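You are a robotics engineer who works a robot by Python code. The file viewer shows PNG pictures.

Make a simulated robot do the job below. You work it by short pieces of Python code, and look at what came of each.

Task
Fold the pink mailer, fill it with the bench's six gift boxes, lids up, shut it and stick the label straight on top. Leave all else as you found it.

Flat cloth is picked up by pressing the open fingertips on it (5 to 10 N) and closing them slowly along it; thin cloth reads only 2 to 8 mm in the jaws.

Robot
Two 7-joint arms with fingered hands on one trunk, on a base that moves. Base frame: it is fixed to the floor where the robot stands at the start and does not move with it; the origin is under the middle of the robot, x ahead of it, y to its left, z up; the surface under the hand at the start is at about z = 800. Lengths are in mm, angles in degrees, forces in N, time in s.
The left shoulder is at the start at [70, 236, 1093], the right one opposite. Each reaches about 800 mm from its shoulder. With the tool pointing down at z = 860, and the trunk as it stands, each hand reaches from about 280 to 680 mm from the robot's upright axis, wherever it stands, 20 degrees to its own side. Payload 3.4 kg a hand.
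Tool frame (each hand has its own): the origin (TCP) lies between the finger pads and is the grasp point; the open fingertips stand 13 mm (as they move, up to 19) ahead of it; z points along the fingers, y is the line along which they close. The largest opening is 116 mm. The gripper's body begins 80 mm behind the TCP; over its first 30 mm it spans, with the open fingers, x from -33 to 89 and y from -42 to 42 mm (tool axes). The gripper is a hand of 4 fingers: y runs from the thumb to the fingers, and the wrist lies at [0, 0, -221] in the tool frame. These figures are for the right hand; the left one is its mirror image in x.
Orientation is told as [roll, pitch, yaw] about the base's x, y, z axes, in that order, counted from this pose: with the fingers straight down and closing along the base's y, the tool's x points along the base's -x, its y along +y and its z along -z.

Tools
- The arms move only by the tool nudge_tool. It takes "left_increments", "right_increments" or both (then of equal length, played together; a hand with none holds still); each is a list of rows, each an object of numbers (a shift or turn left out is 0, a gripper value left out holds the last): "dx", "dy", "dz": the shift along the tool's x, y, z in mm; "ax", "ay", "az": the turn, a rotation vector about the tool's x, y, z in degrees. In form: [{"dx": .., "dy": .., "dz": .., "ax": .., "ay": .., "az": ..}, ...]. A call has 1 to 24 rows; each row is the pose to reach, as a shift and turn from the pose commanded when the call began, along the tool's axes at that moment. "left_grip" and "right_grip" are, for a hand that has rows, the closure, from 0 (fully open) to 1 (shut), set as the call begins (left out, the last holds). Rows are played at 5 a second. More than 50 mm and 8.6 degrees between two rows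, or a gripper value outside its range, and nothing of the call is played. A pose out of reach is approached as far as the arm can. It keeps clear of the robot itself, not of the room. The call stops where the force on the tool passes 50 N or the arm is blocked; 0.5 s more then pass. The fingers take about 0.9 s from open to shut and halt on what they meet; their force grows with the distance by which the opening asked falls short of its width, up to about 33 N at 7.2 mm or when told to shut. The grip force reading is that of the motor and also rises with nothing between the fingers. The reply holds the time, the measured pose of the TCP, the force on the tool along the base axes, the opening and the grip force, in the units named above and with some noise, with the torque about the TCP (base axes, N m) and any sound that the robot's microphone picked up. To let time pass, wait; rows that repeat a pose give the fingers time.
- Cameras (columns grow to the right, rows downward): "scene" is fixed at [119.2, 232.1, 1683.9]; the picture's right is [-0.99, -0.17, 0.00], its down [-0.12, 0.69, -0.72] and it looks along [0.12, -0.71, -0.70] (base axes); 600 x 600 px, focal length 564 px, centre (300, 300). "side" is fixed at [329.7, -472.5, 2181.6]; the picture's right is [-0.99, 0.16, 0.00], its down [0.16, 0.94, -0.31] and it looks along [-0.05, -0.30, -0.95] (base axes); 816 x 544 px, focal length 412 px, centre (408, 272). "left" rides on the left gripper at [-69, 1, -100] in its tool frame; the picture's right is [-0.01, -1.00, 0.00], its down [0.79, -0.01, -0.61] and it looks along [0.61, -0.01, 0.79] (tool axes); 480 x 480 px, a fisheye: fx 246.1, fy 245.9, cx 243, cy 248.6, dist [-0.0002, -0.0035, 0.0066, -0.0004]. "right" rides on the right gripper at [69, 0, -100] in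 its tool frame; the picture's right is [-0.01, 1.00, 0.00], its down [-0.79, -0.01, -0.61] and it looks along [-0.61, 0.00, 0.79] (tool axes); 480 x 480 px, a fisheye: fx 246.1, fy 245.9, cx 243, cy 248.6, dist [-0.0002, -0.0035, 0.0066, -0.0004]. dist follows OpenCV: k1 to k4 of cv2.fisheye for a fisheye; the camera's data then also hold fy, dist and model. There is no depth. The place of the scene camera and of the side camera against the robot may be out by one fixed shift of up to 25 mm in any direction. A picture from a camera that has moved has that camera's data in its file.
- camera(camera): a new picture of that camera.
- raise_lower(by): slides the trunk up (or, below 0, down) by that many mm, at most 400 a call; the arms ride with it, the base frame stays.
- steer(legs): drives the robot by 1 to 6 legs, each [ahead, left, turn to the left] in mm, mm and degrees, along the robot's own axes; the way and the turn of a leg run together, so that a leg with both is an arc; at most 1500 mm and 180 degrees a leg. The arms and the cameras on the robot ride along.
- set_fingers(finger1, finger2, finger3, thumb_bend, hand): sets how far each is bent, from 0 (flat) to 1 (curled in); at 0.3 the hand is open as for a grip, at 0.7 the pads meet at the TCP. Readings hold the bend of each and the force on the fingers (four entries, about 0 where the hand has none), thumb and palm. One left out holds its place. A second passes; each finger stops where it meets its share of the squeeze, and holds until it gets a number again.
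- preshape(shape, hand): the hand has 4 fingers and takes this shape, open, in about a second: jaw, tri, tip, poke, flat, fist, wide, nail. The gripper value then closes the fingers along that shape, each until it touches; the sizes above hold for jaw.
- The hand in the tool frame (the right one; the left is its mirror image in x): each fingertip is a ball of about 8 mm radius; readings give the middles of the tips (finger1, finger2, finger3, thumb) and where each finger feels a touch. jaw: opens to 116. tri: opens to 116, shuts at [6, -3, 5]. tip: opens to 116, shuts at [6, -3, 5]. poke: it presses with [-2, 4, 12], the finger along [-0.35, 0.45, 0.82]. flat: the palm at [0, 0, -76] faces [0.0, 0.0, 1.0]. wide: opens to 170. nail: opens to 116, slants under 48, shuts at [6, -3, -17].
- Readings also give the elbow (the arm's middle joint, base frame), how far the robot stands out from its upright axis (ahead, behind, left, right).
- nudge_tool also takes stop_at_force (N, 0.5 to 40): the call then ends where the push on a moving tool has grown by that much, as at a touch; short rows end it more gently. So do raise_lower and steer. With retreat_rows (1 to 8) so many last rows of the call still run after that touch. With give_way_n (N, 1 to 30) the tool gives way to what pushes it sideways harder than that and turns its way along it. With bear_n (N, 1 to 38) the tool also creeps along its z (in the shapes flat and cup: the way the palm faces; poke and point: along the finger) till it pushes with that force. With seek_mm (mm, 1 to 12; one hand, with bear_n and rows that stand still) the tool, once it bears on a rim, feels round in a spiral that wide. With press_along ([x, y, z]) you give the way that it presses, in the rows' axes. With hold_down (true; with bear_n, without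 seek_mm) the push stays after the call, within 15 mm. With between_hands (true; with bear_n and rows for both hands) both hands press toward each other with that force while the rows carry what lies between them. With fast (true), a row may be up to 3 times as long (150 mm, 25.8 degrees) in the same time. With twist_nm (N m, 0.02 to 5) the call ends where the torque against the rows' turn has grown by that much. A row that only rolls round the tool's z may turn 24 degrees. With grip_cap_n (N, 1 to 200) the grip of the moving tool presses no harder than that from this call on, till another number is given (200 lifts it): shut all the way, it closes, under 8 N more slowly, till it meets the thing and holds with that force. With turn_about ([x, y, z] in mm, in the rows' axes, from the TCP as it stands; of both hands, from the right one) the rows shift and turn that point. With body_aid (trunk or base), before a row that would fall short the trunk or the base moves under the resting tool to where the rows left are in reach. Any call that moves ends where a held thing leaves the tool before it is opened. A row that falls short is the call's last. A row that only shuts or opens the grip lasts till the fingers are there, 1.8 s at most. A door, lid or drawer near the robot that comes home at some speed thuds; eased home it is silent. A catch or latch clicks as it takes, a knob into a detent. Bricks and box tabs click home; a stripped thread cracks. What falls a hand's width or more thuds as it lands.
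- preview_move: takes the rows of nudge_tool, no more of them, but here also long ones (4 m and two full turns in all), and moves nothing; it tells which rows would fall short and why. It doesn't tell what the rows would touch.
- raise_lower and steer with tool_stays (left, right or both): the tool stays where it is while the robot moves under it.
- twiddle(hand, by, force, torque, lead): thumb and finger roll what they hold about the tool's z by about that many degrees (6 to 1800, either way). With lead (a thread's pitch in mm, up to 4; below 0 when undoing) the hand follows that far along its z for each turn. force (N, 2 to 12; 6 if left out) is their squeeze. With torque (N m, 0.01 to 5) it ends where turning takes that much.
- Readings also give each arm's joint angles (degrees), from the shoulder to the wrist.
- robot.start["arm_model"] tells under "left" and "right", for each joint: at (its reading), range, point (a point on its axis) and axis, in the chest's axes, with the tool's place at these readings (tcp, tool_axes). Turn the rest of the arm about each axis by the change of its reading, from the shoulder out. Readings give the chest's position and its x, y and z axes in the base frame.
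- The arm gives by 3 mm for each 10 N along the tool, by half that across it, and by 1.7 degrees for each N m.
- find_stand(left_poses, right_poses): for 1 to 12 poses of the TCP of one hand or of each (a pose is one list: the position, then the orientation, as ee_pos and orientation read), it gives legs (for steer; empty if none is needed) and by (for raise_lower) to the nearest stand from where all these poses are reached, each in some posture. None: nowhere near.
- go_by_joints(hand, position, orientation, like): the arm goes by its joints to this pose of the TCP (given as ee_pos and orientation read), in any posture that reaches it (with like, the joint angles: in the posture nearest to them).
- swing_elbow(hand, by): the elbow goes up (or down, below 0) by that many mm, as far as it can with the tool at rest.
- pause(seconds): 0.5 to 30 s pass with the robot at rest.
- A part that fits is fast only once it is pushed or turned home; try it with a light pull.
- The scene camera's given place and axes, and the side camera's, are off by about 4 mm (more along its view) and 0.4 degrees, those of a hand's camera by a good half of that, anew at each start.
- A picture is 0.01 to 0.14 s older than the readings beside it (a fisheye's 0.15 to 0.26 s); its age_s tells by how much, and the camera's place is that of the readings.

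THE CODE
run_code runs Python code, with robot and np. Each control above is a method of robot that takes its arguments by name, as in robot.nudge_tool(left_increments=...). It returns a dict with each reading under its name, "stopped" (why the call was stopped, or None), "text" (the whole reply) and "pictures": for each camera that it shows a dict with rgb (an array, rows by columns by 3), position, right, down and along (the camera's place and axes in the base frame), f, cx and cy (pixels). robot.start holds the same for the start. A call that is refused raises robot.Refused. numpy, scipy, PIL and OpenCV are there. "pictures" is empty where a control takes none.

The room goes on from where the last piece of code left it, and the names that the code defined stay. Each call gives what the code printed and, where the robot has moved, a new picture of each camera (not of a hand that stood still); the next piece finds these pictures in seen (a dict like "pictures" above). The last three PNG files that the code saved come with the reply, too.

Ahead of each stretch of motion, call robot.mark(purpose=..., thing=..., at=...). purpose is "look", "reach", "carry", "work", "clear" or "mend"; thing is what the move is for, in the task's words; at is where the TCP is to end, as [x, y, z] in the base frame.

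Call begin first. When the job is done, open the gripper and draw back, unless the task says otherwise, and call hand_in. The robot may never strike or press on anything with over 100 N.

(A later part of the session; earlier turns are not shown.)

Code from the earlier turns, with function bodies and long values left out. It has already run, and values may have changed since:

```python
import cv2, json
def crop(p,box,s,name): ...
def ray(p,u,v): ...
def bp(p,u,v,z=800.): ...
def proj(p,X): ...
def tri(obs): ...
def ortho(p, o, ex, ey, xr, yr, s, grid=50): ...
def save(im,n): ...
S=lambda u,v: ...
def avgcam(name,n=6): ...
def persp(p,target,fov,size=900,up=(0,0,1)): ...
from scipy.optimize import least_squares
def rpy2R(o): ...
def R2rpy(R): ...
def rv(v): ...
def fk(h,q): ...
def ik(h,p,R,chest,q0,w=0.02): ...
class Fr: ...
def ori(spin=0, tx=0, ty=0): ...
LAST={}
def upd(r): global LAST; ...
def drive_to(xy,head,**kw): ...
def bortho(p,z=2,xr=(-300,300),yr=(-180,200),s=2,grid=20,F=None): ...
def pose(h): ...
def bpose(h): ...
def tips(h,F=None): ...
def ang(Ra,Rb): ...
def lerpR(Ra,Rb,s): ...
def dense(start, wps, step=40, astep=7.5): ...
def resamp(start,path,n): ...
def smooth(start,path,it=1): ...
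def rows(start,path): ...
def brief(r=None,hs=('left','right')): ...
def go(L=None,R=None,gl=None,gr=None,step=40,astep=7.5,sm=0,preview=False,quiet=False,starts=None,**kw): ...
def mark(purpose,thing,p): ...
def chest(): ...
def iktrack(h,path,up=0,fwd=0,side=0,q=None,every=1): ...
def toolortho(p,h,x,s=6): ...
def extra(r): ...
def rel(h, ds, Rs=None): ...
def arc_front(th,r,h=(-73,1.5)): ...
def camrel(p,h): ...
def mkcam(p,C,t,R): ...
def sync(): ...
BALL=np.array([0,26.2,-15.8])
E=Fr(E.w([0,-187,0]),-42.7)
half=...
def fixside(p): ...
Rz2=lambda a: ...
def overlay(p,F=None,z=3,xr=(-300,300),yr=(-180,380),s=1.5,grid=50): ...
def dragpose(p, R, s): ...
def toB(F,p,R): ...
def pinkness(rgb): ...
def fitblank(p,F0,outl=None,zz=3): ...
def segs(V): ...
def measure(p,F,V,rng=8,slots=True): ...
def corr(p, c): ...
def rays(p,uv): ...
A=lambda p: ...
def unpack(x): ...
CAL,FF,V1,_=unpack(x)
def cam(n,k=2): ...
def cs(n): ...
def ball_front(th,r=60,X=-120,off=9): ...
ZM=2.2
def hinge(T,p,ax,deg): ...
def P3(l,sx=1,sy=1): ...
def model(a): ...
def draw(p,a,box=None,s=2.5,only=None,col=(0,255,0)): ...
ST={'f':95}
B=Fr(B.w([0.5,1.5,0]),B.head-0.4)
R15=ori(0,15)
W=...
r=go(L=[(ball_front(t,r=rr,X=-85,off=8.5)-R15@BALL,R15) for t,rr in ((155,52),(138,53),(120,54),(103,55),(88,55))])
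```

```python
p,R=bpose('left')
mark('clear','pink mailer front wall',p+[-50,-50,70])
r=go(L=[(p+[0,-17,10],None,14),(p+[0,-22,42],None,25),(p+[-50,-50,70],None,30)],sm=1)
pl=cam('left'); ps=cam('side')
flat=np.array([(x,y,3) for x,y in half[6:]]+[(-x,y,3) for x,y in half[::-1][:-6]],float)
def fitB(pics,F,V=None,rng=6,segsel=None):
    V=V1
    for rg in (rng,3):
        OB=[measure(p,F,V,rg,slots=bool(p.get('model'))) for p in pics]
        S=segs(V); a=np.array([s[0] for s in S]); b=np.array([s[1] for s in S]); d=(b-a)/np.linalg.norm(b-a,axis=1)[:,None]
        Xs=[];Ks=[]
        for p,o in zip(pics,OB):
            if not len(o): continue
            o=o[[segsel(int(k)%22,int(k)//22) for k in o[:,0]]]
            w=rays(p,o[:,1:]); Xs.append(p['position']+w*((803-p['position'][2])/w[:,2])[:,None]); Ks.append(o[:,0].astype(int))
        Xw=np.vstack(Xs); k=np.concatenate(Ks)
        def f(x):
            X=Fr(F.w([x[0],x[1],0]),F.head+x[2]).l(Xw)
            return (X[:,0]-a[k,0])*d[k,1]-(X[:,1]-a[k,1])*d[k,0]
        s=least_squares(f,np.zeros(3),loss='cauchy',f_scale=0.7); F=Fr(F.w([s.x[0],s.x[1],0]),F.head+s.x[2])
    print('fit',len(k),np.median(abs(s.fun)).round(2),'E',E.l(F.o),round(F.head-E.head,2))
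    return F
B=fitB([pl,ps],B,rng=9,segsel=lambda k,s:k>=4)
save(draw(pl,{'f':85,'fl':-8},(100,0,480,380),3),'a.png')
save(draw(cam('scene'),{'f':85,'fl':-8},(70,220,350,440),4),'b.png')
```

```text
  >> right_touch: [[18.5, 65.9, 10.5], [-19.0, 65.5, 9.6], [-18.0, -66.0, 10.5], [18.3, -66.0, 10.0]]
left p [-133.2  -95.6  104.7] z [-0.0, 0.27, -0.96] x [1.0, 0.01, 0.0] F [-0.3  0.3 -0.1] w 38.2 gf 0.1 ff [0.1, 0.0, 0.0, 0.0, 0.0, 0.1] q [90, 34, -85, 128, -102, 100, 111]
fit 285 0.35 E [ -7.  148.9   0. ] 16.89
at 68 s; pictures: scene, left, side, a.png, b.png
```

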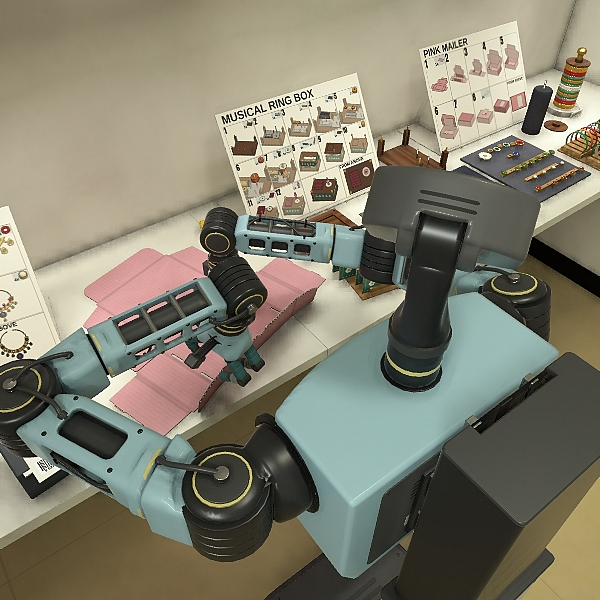

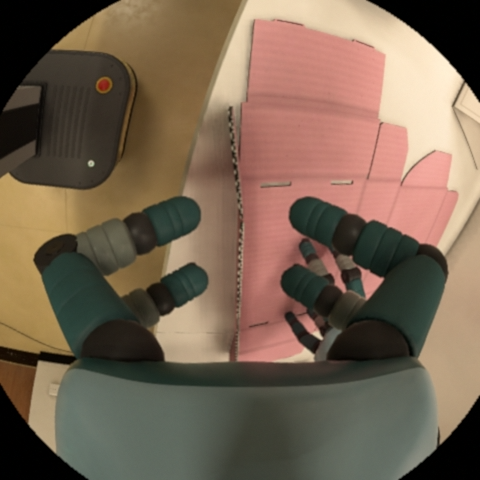

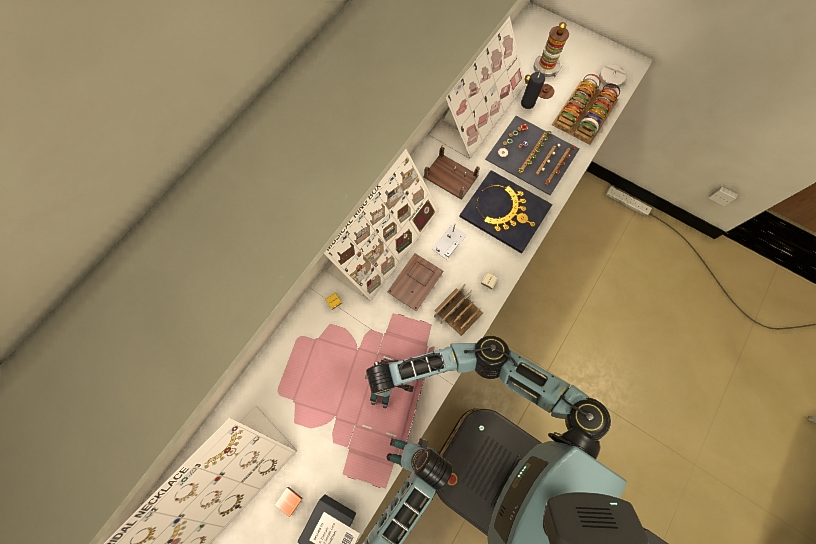

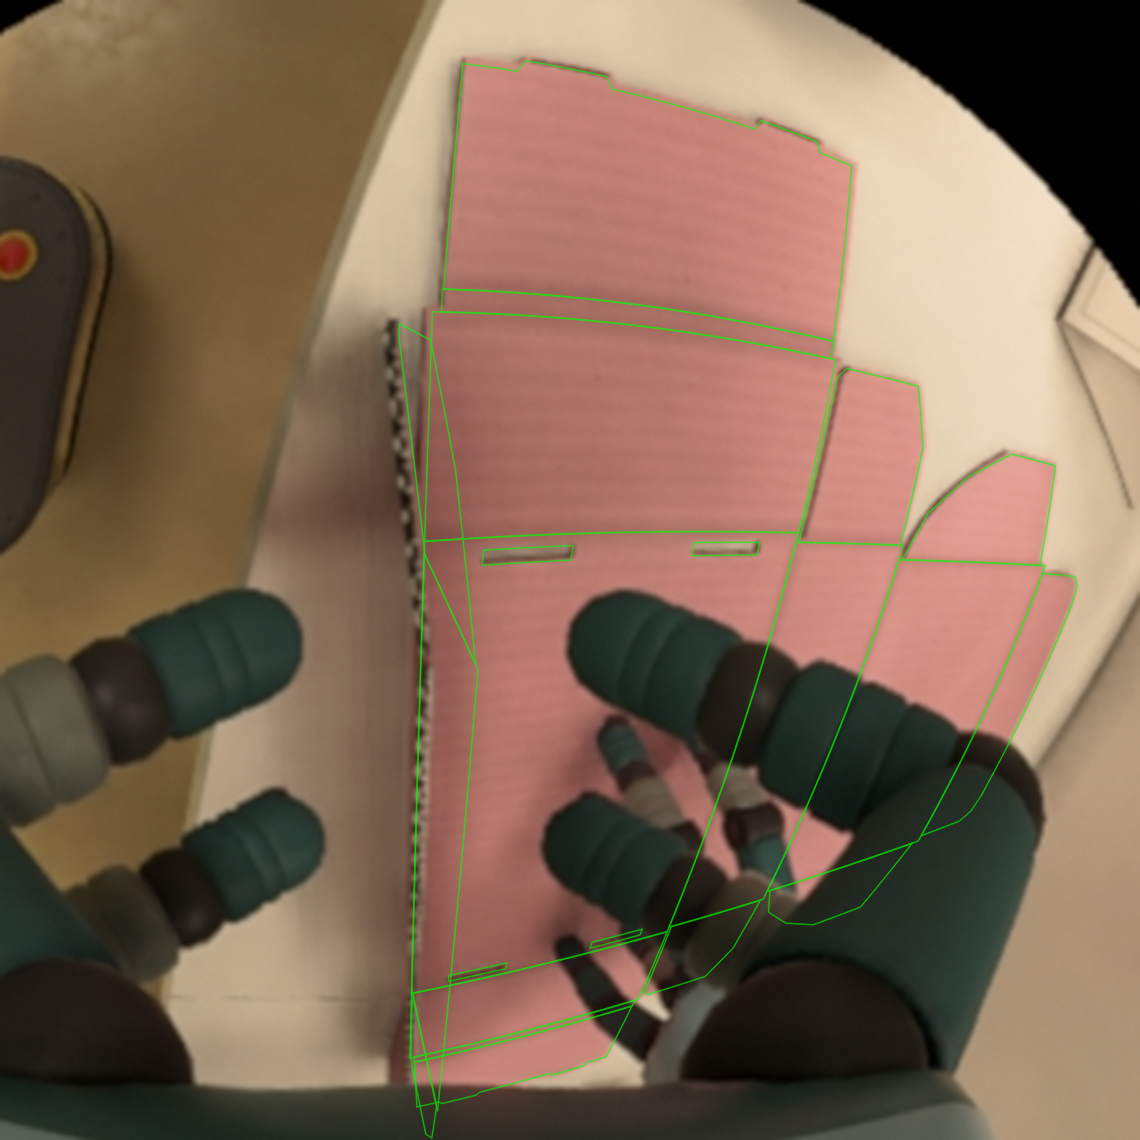

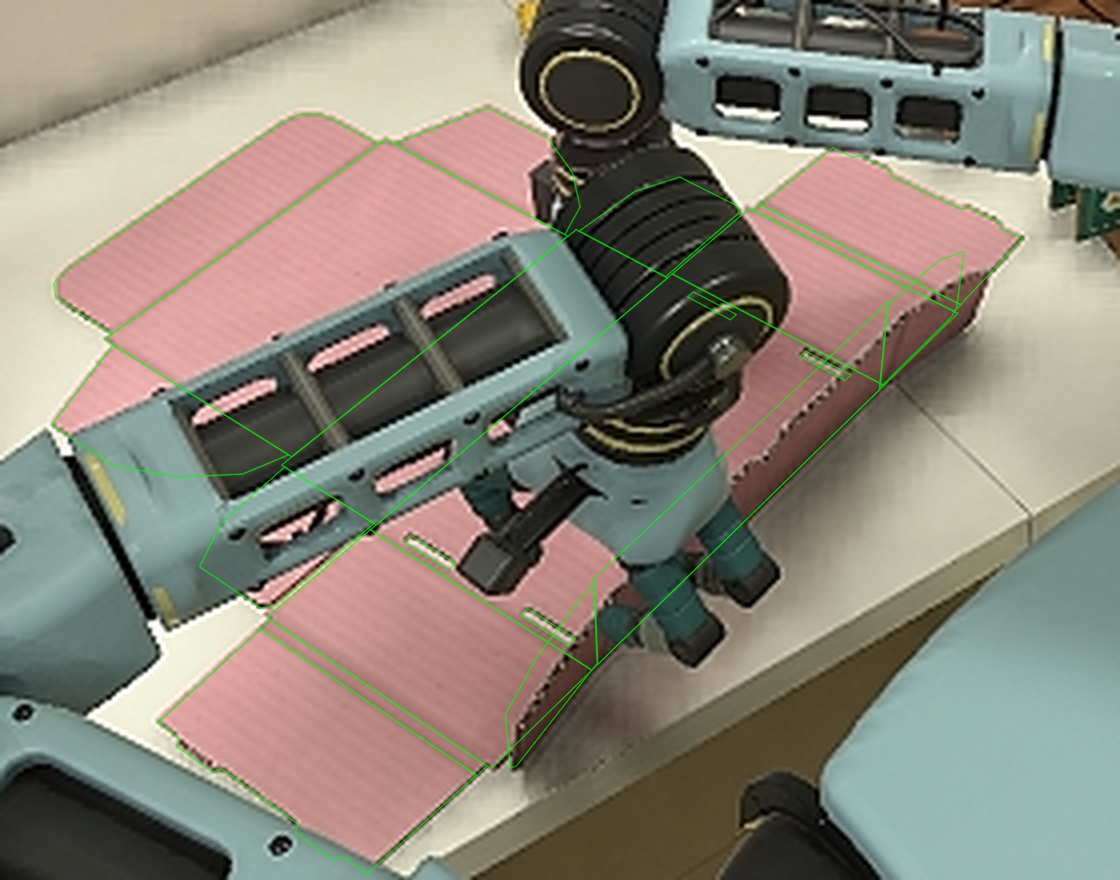

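```python
ST={'f':68,'fl':-8,'fr':-8}
def EF(x,y,rot): return Fr(E.w([x,y,0]),E.head+rot)
keys=np.array([(-7,148.9,16.9),(0,105,24),(18,78,40),(48,62,60),(70,53,76),(80,50,90)])
M_,_=model(ST)
im=bortho(cam('side'),1,(-450,450),(-260,560),1.4,50,F=E)
for k in keys:
    F=EF(*k)
    for n in ('tuck','dl','dr','ir','il','fr','fl','f'):
        e=E.l(F.w(M_[n])); cv2.polylines(im,[np.stack([(e[:,0]+450)*1.4,(560-e[:,1])*1.4],1).astype(np.int32)],True,(200,0,0),1)
save(im,'a.png')
Bf=EF(*keys[-1])
Rp=ori(180,22); pp=np.array([0,-73.5-38*np.cos(np.radians(68)),2.2+38*np.sin(np.radians(68))])
print('right'); path=dense(bpose('right'),[([20,-40,110],ori(-135,10)),(pp+[0,-20,55],Rp),(pp,Rp)])
q=iktrack('right',path+[toB(EF(*k),pp,Rp) for k in keys]+[toB(Bf,[-15,15,18],ori(180,20)),toB(Bf,pp,ori(180,45))],every=4)
TIP=np.array([19.,0,5])
def back_pose(th,X=-92,r=55,a=30,off=8,roll=None):
    t=np.radians(th); u=np.array([0,np.cos(t),np.sin(t)]); m=np.array([0,-np.sin(t),np.cos(t)])
    R=rv([th if roll is None else roll,0,0])@rv([0,-a,0])@np.array([[0,0,1],[0,-1,0],[1,0,0.]])
    return np.array([X,73.5,ZM])+r*u-off*m-R@TIP,R
print(back_pose(0)[1])
print('left'); p0,R0_=toB(Bf,*back_pose(0))
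for q0 in ([60,30,-60,90,-100,90,100],[20,30,-30,90,100,60,0],[20,30,-30,90,-100,-60,0],[20,30,-30,90,-60,90,-90]):
    q=iktrack('left',[toB(Bf,*back_pose(t,X)) for t,X in ((0,-92),(35,-92),(70,-85),(105,-60),(140,-50))],q=q0); print()
```

```text
right
[30.6 16.6 28.3] [ 72  11 -70  69  67 -96 -50] 0.0 elb [ 182. -253.  219.]
[ 23.5 -21.1  82.8] [  70   19  -64   90   66 -103  -14] 0.0 elb [ 216. -272.  216.]
[ 14.3 -59.4 105. ] [  65   24  -59  107   62 -106   20] 0.0 elb [ 233. -291.  200.]
[  2.9 -98.1  94.9] [  57   27  -57  123   53 -108   51] 0.0 elb [ 240. -315.  168.]
[  0.  -87.8  37.4] [  50   28  -62  121   43 -100   56] 0.0 elb [ 239. -333.  145.]
[ 121.1 -159.2   37.4] [ 42  65 -48 125  83 -78 -26] 0.0 elb [ 336. -469.  210.]
[ 138.5 -145.4   37.4] [ 28  66 -36 108 109 -71 -67] 0.0 elb [ 331. -493.  195.]
[[-0.5  0.   0.9]
 [ 0.  -1.   0. ]
 [ 0.9  0.   0.5]]
left
[ -93.7 -165.7  -24.8] [ -17    7  -54   78 -142  -80   39] 0.0 elb [-401. -407.   26.]
[ -98.9 -164.1   11.7] [ -27   20  -46  103 -148  -55   11] 0.0 elb [-475. -424.   49.]
[ -81.2 -162.2   44.7] [ -41   18  -34  124 -159  -21  -14] 0.0 elb [-485. -477.   76.]
[ -43.  -147.6   62.3] [ -49   -7  -33  136 -162   16  -60] 0.0 elb [-385. -543.   97.]
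[  -5.1 -148.7   58.2] [ -56  -21  -37  131 -162   16 -105] 39.3 elb [-325. -570.  135.]

[ -93.7 -165.7  -24.8] [ -20    4  -49   78   33   78 -138] 0.0 elb [-396. -422.   29.]
[ -98.9 -164.1   11.7] [ -30   16  -41  103   25   53 -164] 0.0 elb [-466. -444.   52.]
[ -81.2 -162.2   44.7] [ -45   10  -29  125   -7   20 -170] 0.0 elb [-460. -508.   85.]
[ -43.  -147.6   62.3] [ -35   11  -40  136  -38  -20 -170] 0.0 elb [-450. -472.   59.]
[  -5.1 -148.7   58.2] [  14   19  -75  131  -38  -79 -170] 0.0 elb [-410. -264.   35.]

[ -93.7 -165.7  -24.8] [  -5   13  -71   78 -125  -89   31] 0.0 elb [-411. -353.   21.]
[ -98.9 -164.1   11.7] [ -10   30  -67  103 -126  -66   -3] 0.0 elb [-493. -344.   46.]
[ -81.2 -162.2   44.7] [ -18   38  -57  124 -110  -40  -50] 0.0 elb [-532. -359.   68.]
[ -43.  -147.6   62.3] [   3   37  -70  136  -56  -51 -124] 0.0 elb [-504. -286.   60.]
[  -5.1 -148.7   58.2] [  15   19  -75  131  -37  -79 -169] 0.0 elb [-410. -261.   36.]

[ -93.7 -165.7  -24.8] [ -36  -21  -16   78  -11   73 -111] 0.0 elb [-312. -502.   73.]
[ -98.9 -164.1   11.7] [ -47  -14  -16  103  -29   54 -125] 0.0 elb [-355. -538.   93.]
[ -81.2 -162.2   44.7] [ -53   -6  -21  124  -51   28 -133] 0.0 elb [-396. -554.  110.]
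[ -43.  -147.6   62.3] [ -33   13  -41  136  -42  -22 -164] 0.0 elb [-457. -462.   56.]
[  -5.1 -148.7   58.2] [  14   19  -75  131  -38  -79 -170] 0.0 elb [-410. -264.   35.]
at 68 s; pictures: a.png
```

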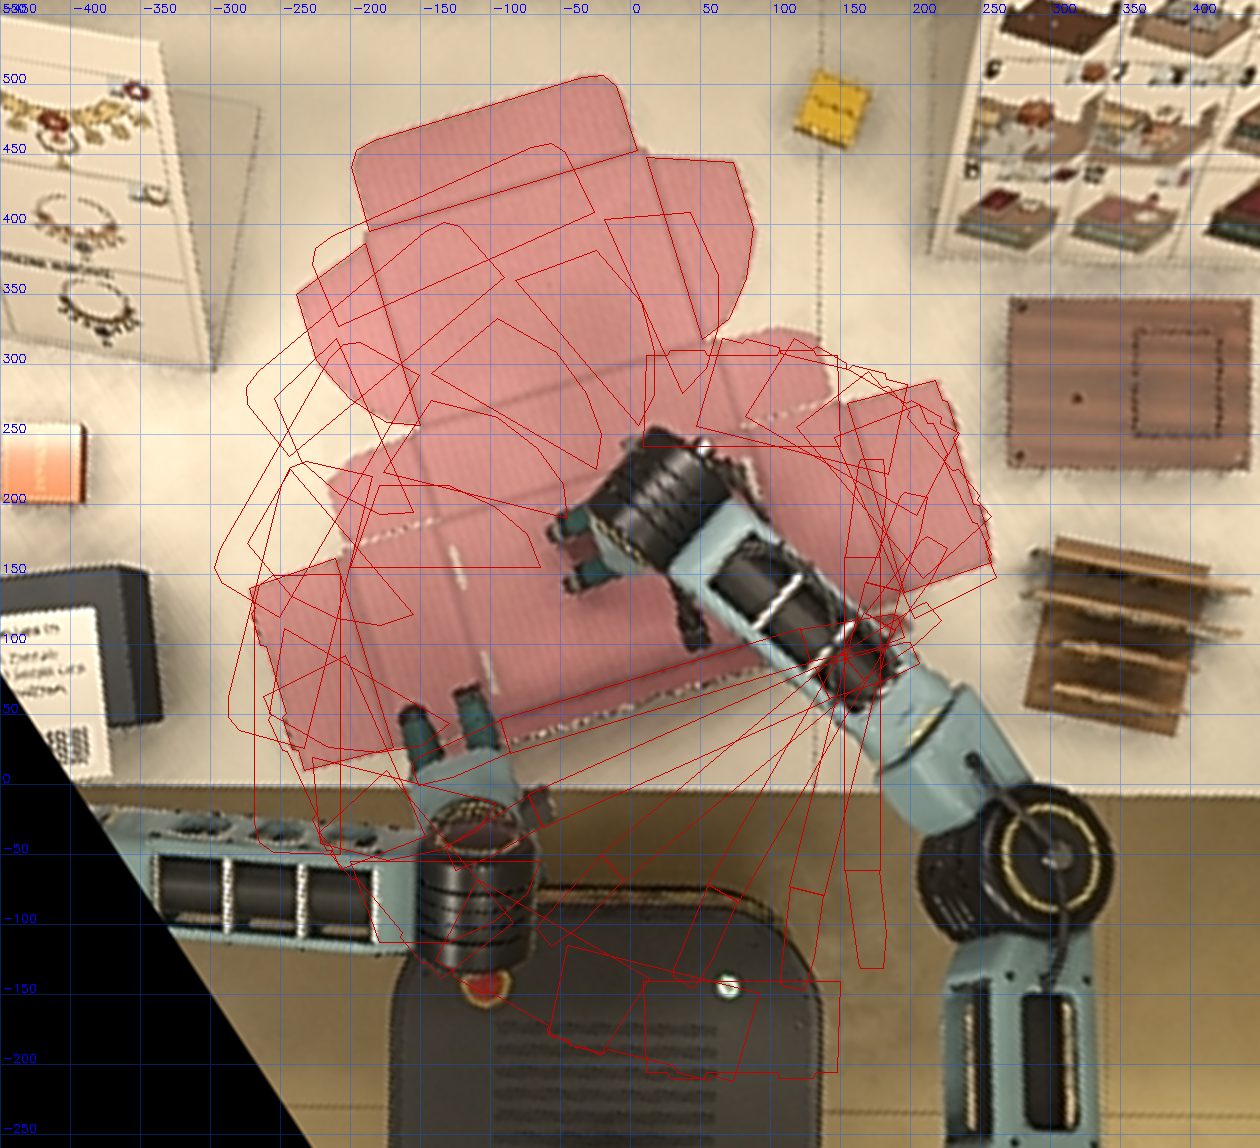

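```python
def frame(z,y=None,x=None):
    z=np.array(z,float); z/=np.linalg.norm(z)
    if x is not None:
        x=np.array(x,float); x-=z*(x@z); x/=np.linalg.norm(x); return np.array([x,np.cross(z,x),z]).T
    y=np.array(y,float); y-=z*(y@z); y/=np.linalg.norm(y); return np.array([np.cross(y,z),y,z]).T
Rb=frame([0.64,-0.77,0.1],x=[-0.77,-0.64,0]); print(Rb)
TA=np.array([19.,66.3*np.sign(Rb[2,1]),5])
def back_pose(th,X=-95,r=52,off=8):
    t=np.radians(th); u=np.array([0,np.cos(t),np.sin(t)]); m=np.array([0,-np.sin(t),np.cos(t)])
    return np.array([X,73.5,ZM])+r*u-off*m-Rb@TA,Rb
bk=B.R.T@E.R@np.array([0,-90.,0])
# left waiting pose, given as it will be after the drive
wait=toB(Bf,back_pose(0)[0]+[-30,20,-30],Rb); print(E.l(B.w(wait[0])))
p,R=bpose('left')
Lw=[(B.l(E.w([-110,-110,90]))-bk*0.3,lerpR(R,wait[1],0.4)),(B.l(E.w([-90,-130,-40]))-bk*0.8,lerpR(R,wait[1],0.85)),(wait[0]-bk,wait[1])]
print([E.l(B.w(w[0])) for w in Lw], ang(R,wait[1]))
q=iktrack('left',dense((p,R),Lw),every=3)
q=iktrack('left',[toB(Bf,*back_pose(t)) for t in (0,35,70,105,140)],q=q,fwd=bk[1],side=bk[0])
```

```text
[[-0.8  0.1  0.6]
 [-0.6 -0.1 -0.8]
 [-0.  -1.   0.1]]
[ -76.4  -59.4 -102.3]
[array([-110.,  -83.,   90.]), array([-90., -58., -40.]), array([ -76.4,   30.6, -102.3])] 101.38501461023417
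[-136.5 -115.5  102.3] [  89   36  -86  135 -108   98  113] 0.0 elb [-434.  -82.  293.]
[-154.2 -161.4   94.9] [  77   27  -84  142 -125  113  114] 46.2 elb [-392.  -82.  239.]
[-162.1 -189.4   71.4] [ 104  -18 -129  142 -134  113  170] 77.8 elb [-199. -144.  339.]
[-150.8 -181.7   15.7] [ 101  -21 -145  142 -157  113  170] 59.4 elb [-192. -146.  317.]
[-139.5 -173.9  -40. ] [ 101  -19 -145  142 -162  108  160] 108.2 elb [-199. -140.  319.]
[-100.8  -93.1 -102.3] [  94  -12 -145  120 -162   94  143] 168.8 elb [-226. -120.  288.]
[ -99.  -156.3  -72.3] [ 100  -13 -145  119 -162   91  146] 155.6 elb [-245. -211.  316.]
[ -94.4 -157.7  -41. ] [ 106  -16 -145  124 -162   93  151] 144.2 elb [-236. -222.  342.]
[ -73.5 -164.   -18.1] [ 111  -21 -145  126 -162   93  156] 129.2 elb [-219. -242.  364.]
[ -43.8 -173.   -12. ] [ 111  -21 -145  122 -162   89  155] 119.0 elb [-219. -242.  363.]
[ -16.1 -181.5  -24.7] [ 108  -21 -145  117 -162   85  151] 118.6 elb [-218. -239.  351.]
at 68 s; pictures: none, as the robot has not moved
```

```python
def knuckle(yt,zt,L1=44.5,L2=50):
    b=np.array([31.,-80]); t=np.array([yt,zt]); d=np.linalg.norm(t-b); d=min(d,L1+L2-.01)
    a=(L1**2-L2**2+d*d)/(2*d); hh=np.sqrt(max(L1**2-a*a,0)); e=(t-b)/np.linalg.norm(t-b)
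    return b+a*e+hh*np.array([e[1],-e[0]])
def handpts(h,w=116,zt=5,w2=None):
    out=[]; cs_=1 if h=='right' else -1
    for sy in (1,-1):
        ww=w if (sy>0 or w2 is None) else w2
        yt=ww/2+8; k=knuckle(yt,zt); t=np.array([yt,zt]); b=np.array([31.,-80])
        for x in (19,-19):
            out.append(('tip',[x,sy*t[0],t[1]],8))
            for s in (.25,.5,.75): q=t+(k-t)*s; out.append(('fing',[x,sy*q[0],q[1]],8+2.5*s))
            for s in (0,.33,.66,1): q=k+(b-k)*s; out.append(('knuck',[x,sy*q[0],q[1]],11))
    for z in (-92,-108):
        for x in (-19,0,19):
            for y in (-28,-14,0,14,28): out.append(('body',[x,y,z],14))
    for z,r in ((-130,38),(-160,36),(-190,40),(-221,50)): out.append(('wrist',[0,0,z],r))
    for x,z,r in ((76,-108,15),(58,-118,10),(44,-124,10)): out.append(('cam',[cs_*x,0,z],r))
    return [o[0] for o in out],np.array([o[1] for o in out],float),np.array([o[2] for o in out],float)
def polydist(Pn,poly):
    c=poly.mean(0); n=np.linalg.svd(poly-c)[2][2]; d=(Pn-c)@n; Q=Pn-d[:,None]*n
    a=poly; b=np.roll(poly,-1,0); ab=b-a
    cr=np.einsum('ijk,k->ij',np.cross(ab[None],Q[:,None]-a[None]),n); inside=(cr>=-1e-6).all(1)|(cr<=1e-6).all(1)
    t=np.clip(np.einsum('ijk,jk->ij',Pn[:,None]-a[None],ab)/(ab**2).sum(1),0,1)
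    de=np.linalg.norm(Pn[:,None]-(a[None]+t[...,None]*ab[None]),axis=2).min(1)
    return np.where(inside,abs(d),de)-0.8
OBS={'bench':([-2500,-1,-36],[2500,560,1.4]),'printer':([-470,0,0],[-335,160,112]),'rack':([280,30,0],[440,180,62]),'muslid':([268,225,0],[450,350,32]),'cardR':([212,375,0],[640,560,370]),'cardL':([-850,295,0],[-298,560,370]),'wall':([-2500,555,0],[2500,700,2000])}
def boxdist(Pe,lo,hi): return np.linalg.norm(np.maximum(0,np.maximum(np.array(lo)-Pe,Pe-np.array(hi))),axis=1)
def clear(h,p,R,a=None,F=None,w=116,zt=5,arm=None,thr=12,w2=None,other=None):
    nm,pts,rad=handpts(h,w,zt,w2); Wd=B.w(p+pts@R.T); nm=list(nm)
    if arm is not None:
        for i0,i1,n_,r_ in ((3,5,'forearm',48),(1,3,'upper',52)):
            for s in np.linspace(0,1,7): Wd=np.vstack([Wd,arm[i0]+(arm[i1]-arm[i0])*s]); rad=np.r_[rad,r_]; nm.append(n_)
    res={}; nm=np.array(nm)
    def rec(o,d):
        for n_ in set(nm):
            v=d[nm==n_].min()
            if v<thr: res[n_+'-'+o]=int(round(v))
    for o,(lo,hi) in OBS.items(): rec(o,boxdist(E.l(Wd),lo,hi)-rad)
    if a is not None:
        Pl=(F or B).l(Wd)
        for o,poly in model(a)[0].items():
            if not o.startswith('slot'): rec(o,polydist(Pl,poly)-rad)
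    if other is not None:
        W2,r2=other; rec('other',(np.linalg.norm(Wd[:,None]-W2[None],axis=2)-r2[None]).min(1)-rad)
    return res
def spheres(h,p,R,w=116,zt=5):
    nm,pts,rad=handpts(h,w,zt); return B.w(p+pts@R.T),rad
def check(h,path,a=None,F=None,w=116,zt=5,q=None,shift=(0,0,0),every=1,thr=12,other=None):
    cp,cR=chest(); cp=cp+E.R@np.array(shift,float); q=np.array(LAST[h+'_joint angles'] if q is None else q)
    for i,(p,R) in enumerate(path):
        q,e,pts=ik(h,B.w(p),B.R@R,(cp,cR),q)
        c=clear(h,p,R,a[i] if isinstance(a,list) else a,F,w[i] if isinstance(w,list) else w,zt,pts,thr,other=other)
        if c or e>0.5 or i%every==0 or i==len(path)-1: print(i,p.round(),np.round(q).astype(int).tolist(),'ERR %.1f'%e if e>0.5 else '',c)
    return q
def Ep(p,R=None): return B.l(E.w(p)), (None if R is None else B.R.T@E.R@R)
L1=Ep([-205,-5,112],ori(0,5,-30))
q=check('left',dense(bpose('left'),[L1]),ST,w=38,zt=-16,every=3)
Lw=[Ep([-140,-175,70],ori(-10,5,-25)),Ep([-110,-170,-70],ori(-25,20,-45)),(wait[0]+B.R.T@E.R@[-10,-30,-5],wait[1]),wait]
s0=(L1[0]+bk,L1[1]); F59=EF(-7,59,17)
q2=check('left',dense(s0,Lw),ST,F59,q=q,shift=(0,-90,0),every=2)
q3=check('left',[toB(Bf,*back_pose(t)) for t in (0,35,70,105,140)],[dict(ST,b=t) for t in (0,35,70,105,140)],Bf,q=q2,shift=(0,-90,0))
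```

```text
0 [-148.  -98.  106.] [88, 43, -83, 132, -101, 94, 104]  {}
3 [-200.  -93.  110.] [82, 71, -76, 138, -90, 75, 75]  {}
5 [-234.  -90.  112.] [78, 85, -76, 135, -74, 66, 49]  {}
0 [-247. -208.   98.] [77, 84, -77, 141, -80, 65, 54]  {}
1 [-234. -240.   84.] [62, 77, -64, 142, -84, 70, 56] ERR 15.3 {}
2 [-221. -271.   70.] [42, 63, -47, 142, -93, 82, 60] ERR 30.1 {}
3 [-214. -272.   35.] [17, 61, -33, 142, -104, 77, 49] ERR 34.4 {'fing-fl': 10, 'tip-fl': 11}
4 [-206. -273.    0.] [-4, 62, -26, 142, -114, 62, 38] ERR 30.3 {}
5 [-199. -274.  -35.] [-20, 62, -24, 142, -128, 45, 34] ERR 15.0 {}
6 [-191. -275.  -70.] [-28, 58, -26, 139, -140, 35, 30]  {}
8 [-181. -260.  -78.] [-30, 55, -28, 133, -147, 19, 22]  {}
10 [-171. -244.  -87.] [-27, 52, -34, 124, -153, 2, 15]  {}
12 [-161. -228.  -95.] [-21, 48, -40, 112, -159, -15, 12]  {}
14 [-150. -213. -103.] [-12, 43, -47, 98, -162, -32, 6]  {}
16 [-127. -179. -102.] [-2, 38, -53, 87, -162, -39, 5]  {}
0 [ -99. -156.  -72.] [2, 37, -52, 91, -161, -32, 6]  {'tip-bench': 7, 'fing-b': 2, 'tip-b': -1, 'fing-bl': 5, 'tip-bl': 10, 'knuck-lid': 10, 'fing-lid': 2, 'tip-lid': -1, 'knuck-dl': 10, 'fing-dl': 5}
1 [ -94. -158.  -41.] [0, 39, -50, 99, -160, -26, 5]  {'fing-b': 7, 'tip-b': -1, 'fing-bl': 9, 'tip-bl': 10, 'fing-lid': 10, 'tip-lid': 10, 'fing-dl': 12}
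2 [ -74. -164.  -18.] [-1, 37, -48, 104, -160, -20, 3]  {'fing-b': 9, 'tip-b': -1, 'fing-bl': 11, 'tip-bl': 10, 'tip-lid': 10}
3 [ -44. -173.  -12.] [0, 31, -49, 103, -161, -16, 1]  {'fing-b': 7, 'tip-b': -1, 'fing-bl': 9, 'tip-bl': 10, 'tip-lid': 10}
4 [ -16. -181.  -25.] [1, 25, -50, 98, -162, -17, -1]  {'fing-b': 2, 'tip-b': -1, 'knuck-bl': 7, 'fing-bl': 5, 'tip-bl': 10, 'tip-lid': 9, 'knuck-ol': 7}
at 68 s; pictures: none, as the robot has not moved
```

```python
SH=(0,-140,0); bk=B.R.T@E.R@np.array(SH,float)
p,R=bpose('left'); s0=(p+bk,R)
Lw=[(Ep([-110,-120,-10])[0],lerpR(R,wait[1],0.35)),(Ep([-95,-100,-95])[0],lerpR(R,wait[1],0.75)),wait]
q2=check('left',dense(s0,Lw),ST,None,shift=SH,every=2)
q3=check('left',[toB(Bf,*back_pose(t)) for t in (0,35,70,105,140)],None,Bf,q=q2,shift=SH,thr=5)
print('right')
up=pp+[0,-26,68]
Rw1=[([33,28,60],ori(-100,0)),(up-bk,Rp)]
q=check('right',dense(bpose('right'),Rw1),ST,every=4,w=80)
path=dense((up,Rp),[(pp,Rp)])
q=check('right',path,ST,q=q,shift=SH,w=45,thr=5)
q=check('right',[toB(EF(*k),pp,Rp) for k in keys]+[toB(Bf,[-15,15,18],ori(180,20)),toB(Bf,pp,ori(180,45))],None,q=q,shift=SH,w=2,thr=8)
```

```text
0 [-172. -233.   82.] [88, 37, -89, 132, -112, 95, 110]  {}
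2 [-175. -230.   36.] [82, 43, -101, 140, -138, 86, 110]  {}
4 [-177. -227.  -10.] [112, 22, -145, 141, -162, 67, 147] ERR 1.6 {}
5 [-173. -225.  -24.] [110, 16, -145, 138, -162, 71, 149] ERR 20.2 {}
6 [-170. -223.  -38.] [107, 10, -145, 135, -162, 75, 150] ERR 38.3 {}
7 [-167. -220.  -52.] [103, 6, -145, 132, -162, 79, 150] ERR 56.3 {}
8 [-163. -218.  -67.] [100, 2, -145, 128, -162, 82, 149] ERR 74.5 {}
9 [-160. -215.  -81.] [97, 0, -145, 125, -162, 85, 148] ERR 93.0 {}
10 [-157. -213.  -95.] [95, -2, -145, 121, -162, 86, 146] ERR 111.9 {}
11 [-149. -204.  -97.] [94, -4, -145, 119, -162, 86, 144] ERR 126.5 {}
12 [-142. -196.  -99.] [95, -5, -145, 117, -162, 86, 143] ERR 141.4 {}
13 [-134. -188. -100.] [95, -7, -145, 115, -162, 85, 141] ERR 156.4 {}
14 [-127. -179. -102.] [95, -8, -145, 113, -162, 84, 139] ERR 171.7 {}
0 [ -99. -156.  -72.] [100, -9, -145, 111, -162, 81, 141] ERR 160.0 {}
1 [ -94. -158.  -41.] [105, -11, -145, 116, -162, 84, 146] ERR 150.6 {}
2 [ -74. -164.  -18.] [109, -15, -145, 117, -162, 85, 150] ERR 137.8 {}
3 [ -44. -173.  -12.] [110, -19, -145, 115, -162, 83, 152] ERR 126.8 {}
4 [ -16. -181.  -25.] [108, -21, -145, 109, -162, 80, 150] ERR 122.8 {}
right
0 [33. 27. 37.] [74, 8, -70, 62, 68, -97, -54]  {}
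4 [35. 26. 72.] [73, 14, -64, 72, 66, -98, -24]  {}
8 [38. 23. 89.] [68, 19, -60, 85, 60, -96, 8]  {}
12 [ 41.  20. 105.] [65, 20, -56, 95, 51, -98, 40]  {}
0 [   0. -101.   71.] [63, 19, -59, 91, 49, -93, 39]  {}
1 [  0. -88.  37.] [61, 18, -61, 86, 46, -88, 37]  {}
0 [  0. -88.  37.] [61, 18, -61, 86, 46, -88, 37]  {}
1 [   5. -131.   37.] [57, 26, -60, 99, 50, -89, 34]  {}
2 [  38. -156.   37.] [55, 36, -56, 104, 59, -84, 14]  {}
3 [  87. -163.   37.] [54, 42, -52, 98, 72, -83, -17]  {}
4 [ 121. -159.   37.] [56, 42, -51, 87, 79, -86, -42]  {}
5 [ 138. -145.   37.] [61, 37, -52, 73, 82, -91, -62]  {}
6 [  36. -130.   18.] [61, 26, -57, 77, 75, -88, -50]  {'fing-bench': 7, 'tip-bench': 1}
7 [ 138. -145.   37.] [51, 37, -39, 66, 96, -88, -76]  {}
at 68 s; pictures: none, as the robot has not moved
```

```python
def jpath(h,qa,qb,shift=(0,0,0),n=12,a=None,F=None,w=116,zt=5,thr=30):
    cp,cR=chest(); cp=cp+E.R@np.array(shift,float)
    for s in np.linspace(0,1,n+1):
        q=np.array(qa)+(np.array(qb)-qa)*s; p,R,pts=fk(h,q); p=cR@p+cp; R=cR@R; pts=pts@cR.T+cp
        print(round(s,2),'E',E.l(p).round(),np.round(E.R.T@R[:,2],2).tolist(),'elb',E.l(pts[3]).round(),clear(h,B.l(p),B.R.T@R,a,F,w,zt,pts,thr))
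cp,cR=chest(); cp=cp+E.R@np.array(SH,float)
w0=(wait[0]+B.R.T@E.R@[-10,-30,-5],wait[1])
for q0 in ([10,35,-55,80,-150,-35,10],[30,40,-70,80,-130,-45,0],[50,30,-85,80,-130,-45,0]):
    qg,e,_=ik('left',B.w(w0[0]),B.R@w0[1],(cp,cR),q0); print(qg,e)
qg,e,_=ik('left',B.w(w0[0]),B.R@w0[1],(cp,cR),[10,35,-55,80,-150,-35,10])
jpath('left',np.array(LAST['left_joint angles']),qg,SH,a=ST)
q3=check('left',[wait]+[toB(Bf,*back_pose(t)) for t in (0,35,70,105,140)],None,Bf,q=qg,shift=SH,thr=5)
```

```text
[   4.7   39.   -58.8   83.1 -156.   -41.4    4.2] 0.0012992100476829599
[  18.    43.   -78.8   83.1 -135.5  -46.9   -7.4] 0.001995247481489772
[  26.6   43.5  -91.2   83.1 -125.3  -51.3  -12.3] 0.005672743252118968
0.0 E [-105. -127.  105.] [-0.08, 0.26, -0.96] elb [-391. -192.  295.] {}
0.08 E [ -62. -111.   82.] [0.13, 0.23, -0.96] elb [-393. -194.  266.] {}
0.17 E [-24. -92.  66.] [0.33, 0.23, -0.92] elb [-394. -200.  238.] {}
0.25 E [  4. -70.  53.] [0.49, 0.25, -0.84] elb [-396. -209.  211.] {}
0.33 E [ 23. -47.  41.] [0.62, 0.29, -0.73] elb [-398. -221.  186.] {'fing-f': 25, 'tip-f': 25}
0.42 E [ 31. -26.  28.] [0.71, 0.35, -0.61] elb [-400. -237.  162.] {'tip-bench': 30, 'knuck-f': 14, 'fing-f': 12, 'tip-f': 12}
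0.5 E [30. -9. 13.] [0.77, 0.42, -0.49] elb [-402. -254.  140.] {'fing-bench': 28, 'cam-bench': 13, 'tip-bench': 23, 'tip-base': 29, 'knuck-f': 4, 'fing-f': 1, 'tip-f': 0}
0.58 E [20.  3. -5.] [0.79, 0.48, -0.37] elb [-404. -275.  121.] {'knuck-bench': 21, 'fing-bench': 18, 'body-bench': 19, 'cam-bench': -2, 'tip-bench': 15, 'fing-base': 21, 'tip-base': 17, 'knuck-f': 3, 'fing-f': -4, 'tip-f': -6}
0.67 E [  4.   5. -25.] [0.8, 0.54, -0.26] elb [-407. -297.  104.] {'knuck-bench': 0, 'wrist-bench': 27, 'fing-bench': 6, 'body-bench': 4, 'cam-bench': -6, 'tip-bench': 5, 'knuck-base': 24, 'fing-base': 11, 'tip-base': 7, 'knuck-f': 9, 'fing-f': 0, 'tip-f': -3, 'knuck-fl': 27}
0.75 E [-16.  -2. -46.] [0.79, 0.59, -0.16] elb [-409. -321.   90.] {'knuck-bench': -11, 'fing-bench': -9, 'body-bench': 16, 'cam-bench': 16, 'tip-bench': -7, 'knuck-base': 28, 'fing-base': 15, 'tip-base': 11, 'knuck-f': 25, 'fing-f': 14, 'tip-f': 9, 'knuck-fl': 27, 'fing-fl': 28}
0.83 E [-39. -20. -68.] [0.78, 0.62, -0.07] elb [-411. -346.   80.] {'knuck-bench': 6, 'fing-bench': -9, 'tip-bench': -8}
0.92 E [-62. -50. -89.] [0.77, 0.64, 0.02] elb [-413. -372.   72.] {'fing-bench': 23, 'tip-bench': 16}
1.0 E [ -86.  -89. -107.] [0.77, 0.64, 0.1] elb [-416. -399.   68.] {}
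0 [-127. -179. -102.] [9, 36, -60, 80, -157, -40, 7]  {}
1 [ -99. -156.  -72.] [13, 35, -59, 83, -156, -33, 8]  {}
2 [ -94. -158.  -41.] [12, 38, -56, 91, -154, -27, 7]  {}
3 [ -74. -164.  -18.] [11, 36, -54, 95, -154, -22, 4]  {}
4 [ -44. -173.  -12.] [11, 31, -54, 95, -154, -18, 2]  {}
5 [ -16. -181.  -25.] [12, 25, -55, 90, -155, -18, 0]  {}
at 68 s; pictures: none, as the robot has not moved
```

```python
mark('reach','pink mailer front wall',pp)
r=go(R=[([33,28,55],ori(-100,0)),(up-bk,Rp)],gr=0.0,sm=1)
r=upd(robot.preshape(shape='jaw',hand='right'))
x,y,h=LAST['robot x, y, heading']
r=drive_to(np.array([x,y])+(E.R@np.array(SH,float))[:2],h); extra(r); brief()
def jposes(h,qs,step=38,astep=7.5):
    cp,cR=chest(); fine=[]
    for qa,qb in zip(qs[:-1],qs[1:]):
        for s in np.linspace(0,1,41)[1:]: fine.append(np.array(qa)+(np.array(qb)-qa)*s)
    fine=np.array(fine); k=9
    pad=np.vstack([[qs[0]]*k,fine,[qs[-1]]*k]); fine=np.array([pad[i:i+2*k+1].mean(0) for i in range(len(fine))]+[qs[-1]])
    out=[]; last=bpose(h)
    for i,q in enumerate(fine):
        p,R,_=fk(h,q); cur=(B.l(cR@p+cp),B.R.T@cR@R)
        if np.linalg.norm(cur[0]-last[0])>step*0.8 or ang(cur[1],last[1])>astep*0.8 or i==len(fine)-1: out.append(cur); last=cur
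    return out
qg,e,_=ik('left',B.w(w0[0]),B.R@w0[1],chest(),[18,43,-78,83,-135,-47,-7])
qs=[np.array(LAST['left_joint angles']),np.array([62,62,-80,130,-112,25,45.]),qg]
LP=jposes('left',qs); print(len(LP))
q=check('left',LP,ST,thr=25,every=2)
r=go(L=LP,step=49,astep=8.5,preview=True)
```

```text
right p [41.3 19.  91.5] z [-0.0, 0.37, -0.93] x [-1.0, 0.0, 0.01] F [-0.4 -0.8 -0.4] w 116.2 gf 0.1 ff [0.0, 0.1, 0.1, 0.0, 0.1, 0.0] q [63, 21, -57, 96, 50, -97, 41]
left p [-171.9 -235.3  103.7] z [-0.01, 0.27, -0.96] x [1.0, 0.02, -0.0] F [0.  0.2 0.2] w 38.2 gf 0.0 ff [0.1, 0.0, 0.1, 0.1, 0.0, 0.0] q [90, 34, -85, 128, -102, 100, 111]
right p [   2.1 -116.9   93.8] z [-0.0, 0.37, -0.93] x [-1.0, 0.0, 0.01] F [-0.5  0.1 -0.1] w 116.1 gf 0.1 ff [0.1, 0.0, 0.1, 0.0, 0.0, 0.0] q [63, 21, -57, 96, 50, -97, 41]
19
0 [-162. -238.   97.] [87, 36, -85, 128, -103, 95, 106]  {}
2 [-137. -241.   81.] [82, 41, -83, 128, -105, 82, 94]  {}
4 [-113. -240.   75.] [76, 47, -82, 129, -107, 67, 81]  {}
6 [ -97. -233.   79.] [71, 52, -82, 129, -109, 51, 68]  {}
8 [ -91. -219.   88.] [67, 58, -82, 129, -111, 36, 55]  {}
10 [ -85. -197.   86.] [62, 60, -84, 126, -114, 20, 45]  {}
12 [ -81. -167.   56.] [52, 57, -82, 117, -124, 4, 37]  {'cam-fl': 19}
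13 [ -82. -156.   30.] [43, 54, -78, 111, -129, -3, 31]  {'cam-bench': 12, 'knuck-f': 20, 'fing-f': 9, 'tip-f': 7, 'knuck-fl': 18, 'fing-fl': 15, 'cam-fl': 20}
14 [ -89. -152.    2.] [35, 51, -75, 105, -132, -11, 23]  {'cam-bench': 7, 'fing-f': 7, 'tip-f': 3, 'knuck-fl': 13, 'fing-fl': 10, 'tip-fl': 17}
15 [ -99. -155.  -27.] [29, 49, -74, 99, -134, -20, 16]  {'knuck-bench': 22, 'fing-bench': 18, 'cam-bench': 15, 'tip-bench': 21, 'tip-f': 21, 'fing-fl': 25, 'tip-fl': 23}
16 [-113. -165.  -57.] [23, 46, -73, 93, -137, -29, 8]  {'fing-bench': 13, 'tip-bench': 6}
18 [-145. -205. -107.] [14, 42, -73, 83, -141, -46, -4]  {}
19 rows; every row is in reach
left fingertips at the last pose, as now bent (base frame): [[281.0, -285.0, 668.0], [243.0, -284.0, 668.0], [243.0, -279.0, 718.0], [281.0, -281.0, 717.0]]
at 79 s; pictures: scene, right, left, side
```

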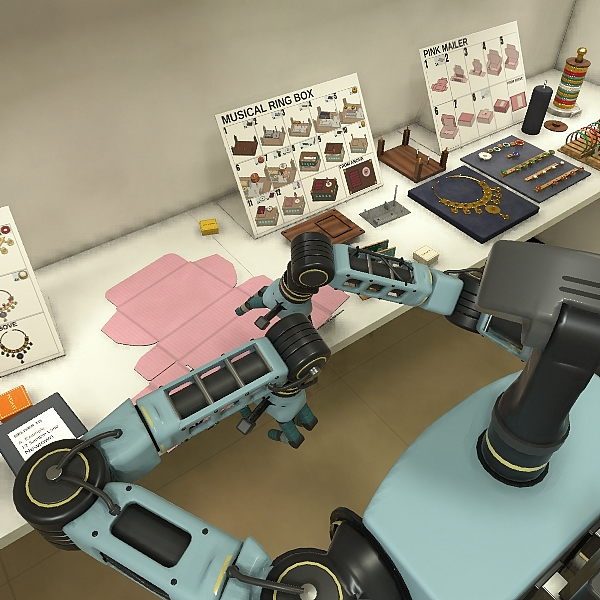

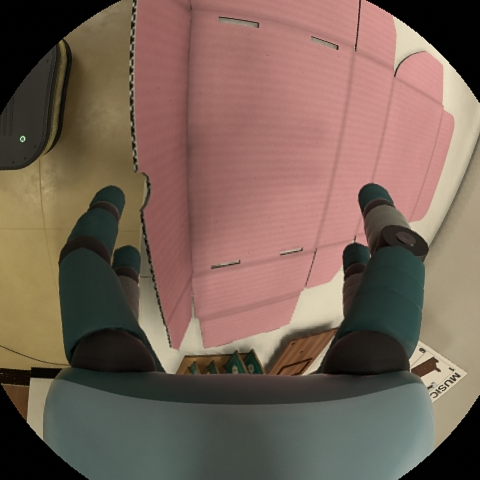

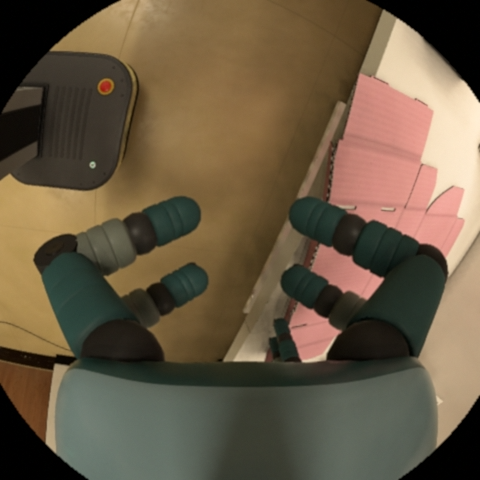

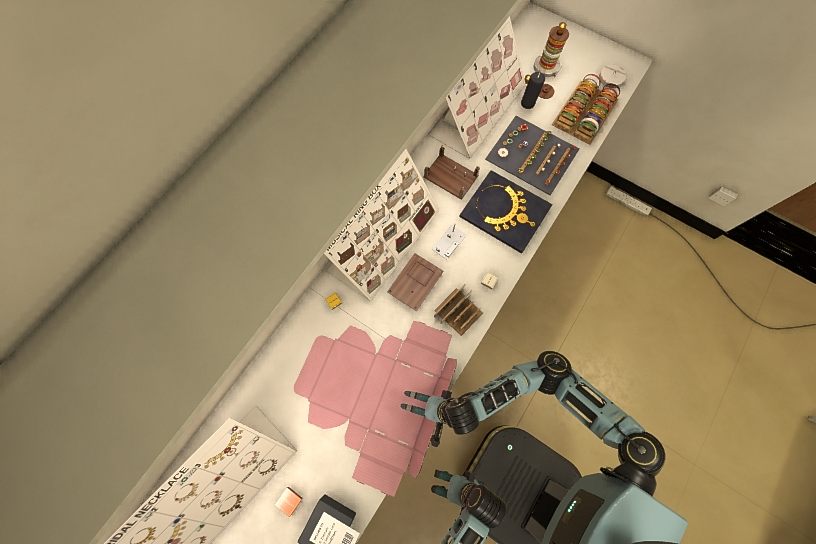

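```python
ps=cam('side'); pr=cam('right'); pl=cam('left')
Bo=B
B=fitblank(ps,Fr(B.w([0,-45,0]),B.head-6),np.array([(x,y,3) for x,y in half[6:]]+[(-x,y,3) for x,y in half[::-1][:-6]],float)); print(E.l(B.o),B.head-E.head)
B=fitB([pr,ps],B,rng=6,segsel=lambda k,s:k>=4)
save(draw(pr,ST,(60,0,480,400),2.7),'a.png')
save(draw(ps,ST,(280,300,480,510),5),'b.png'); brief()
```

```text
[ 0.8 96.4  0. ] 11.97613406858374
fit 319 0.37 E [ 0.2 96.3  0. ] 11.91
left p [-147.  -196.4  103.7] z [-0.03, 0.27, -0.96] x [0.99, 0.11, -0.0] F [-0.   0.2  0.2] w 38.2 gf 0.0 ff [0.1, 0.0, 0.1, 0.1, 0.0, 0.0] q [90, 34, -85, 128, -102, 100, 111]
right p [ 16.  -63.2  93.8] z [-0.04, 0.37, -0.93] x [-1.0, -0.08, 0.01] F [-0.5  0.1 -0.1] w 116.1 gf 0.1 ff [0.1, 0.0, 0.1, 0.0, 0.0, 0.0] q [63, 21, -57, 96, 50, -97, 41]
at 79 s; pictures: a.png, b.png
```

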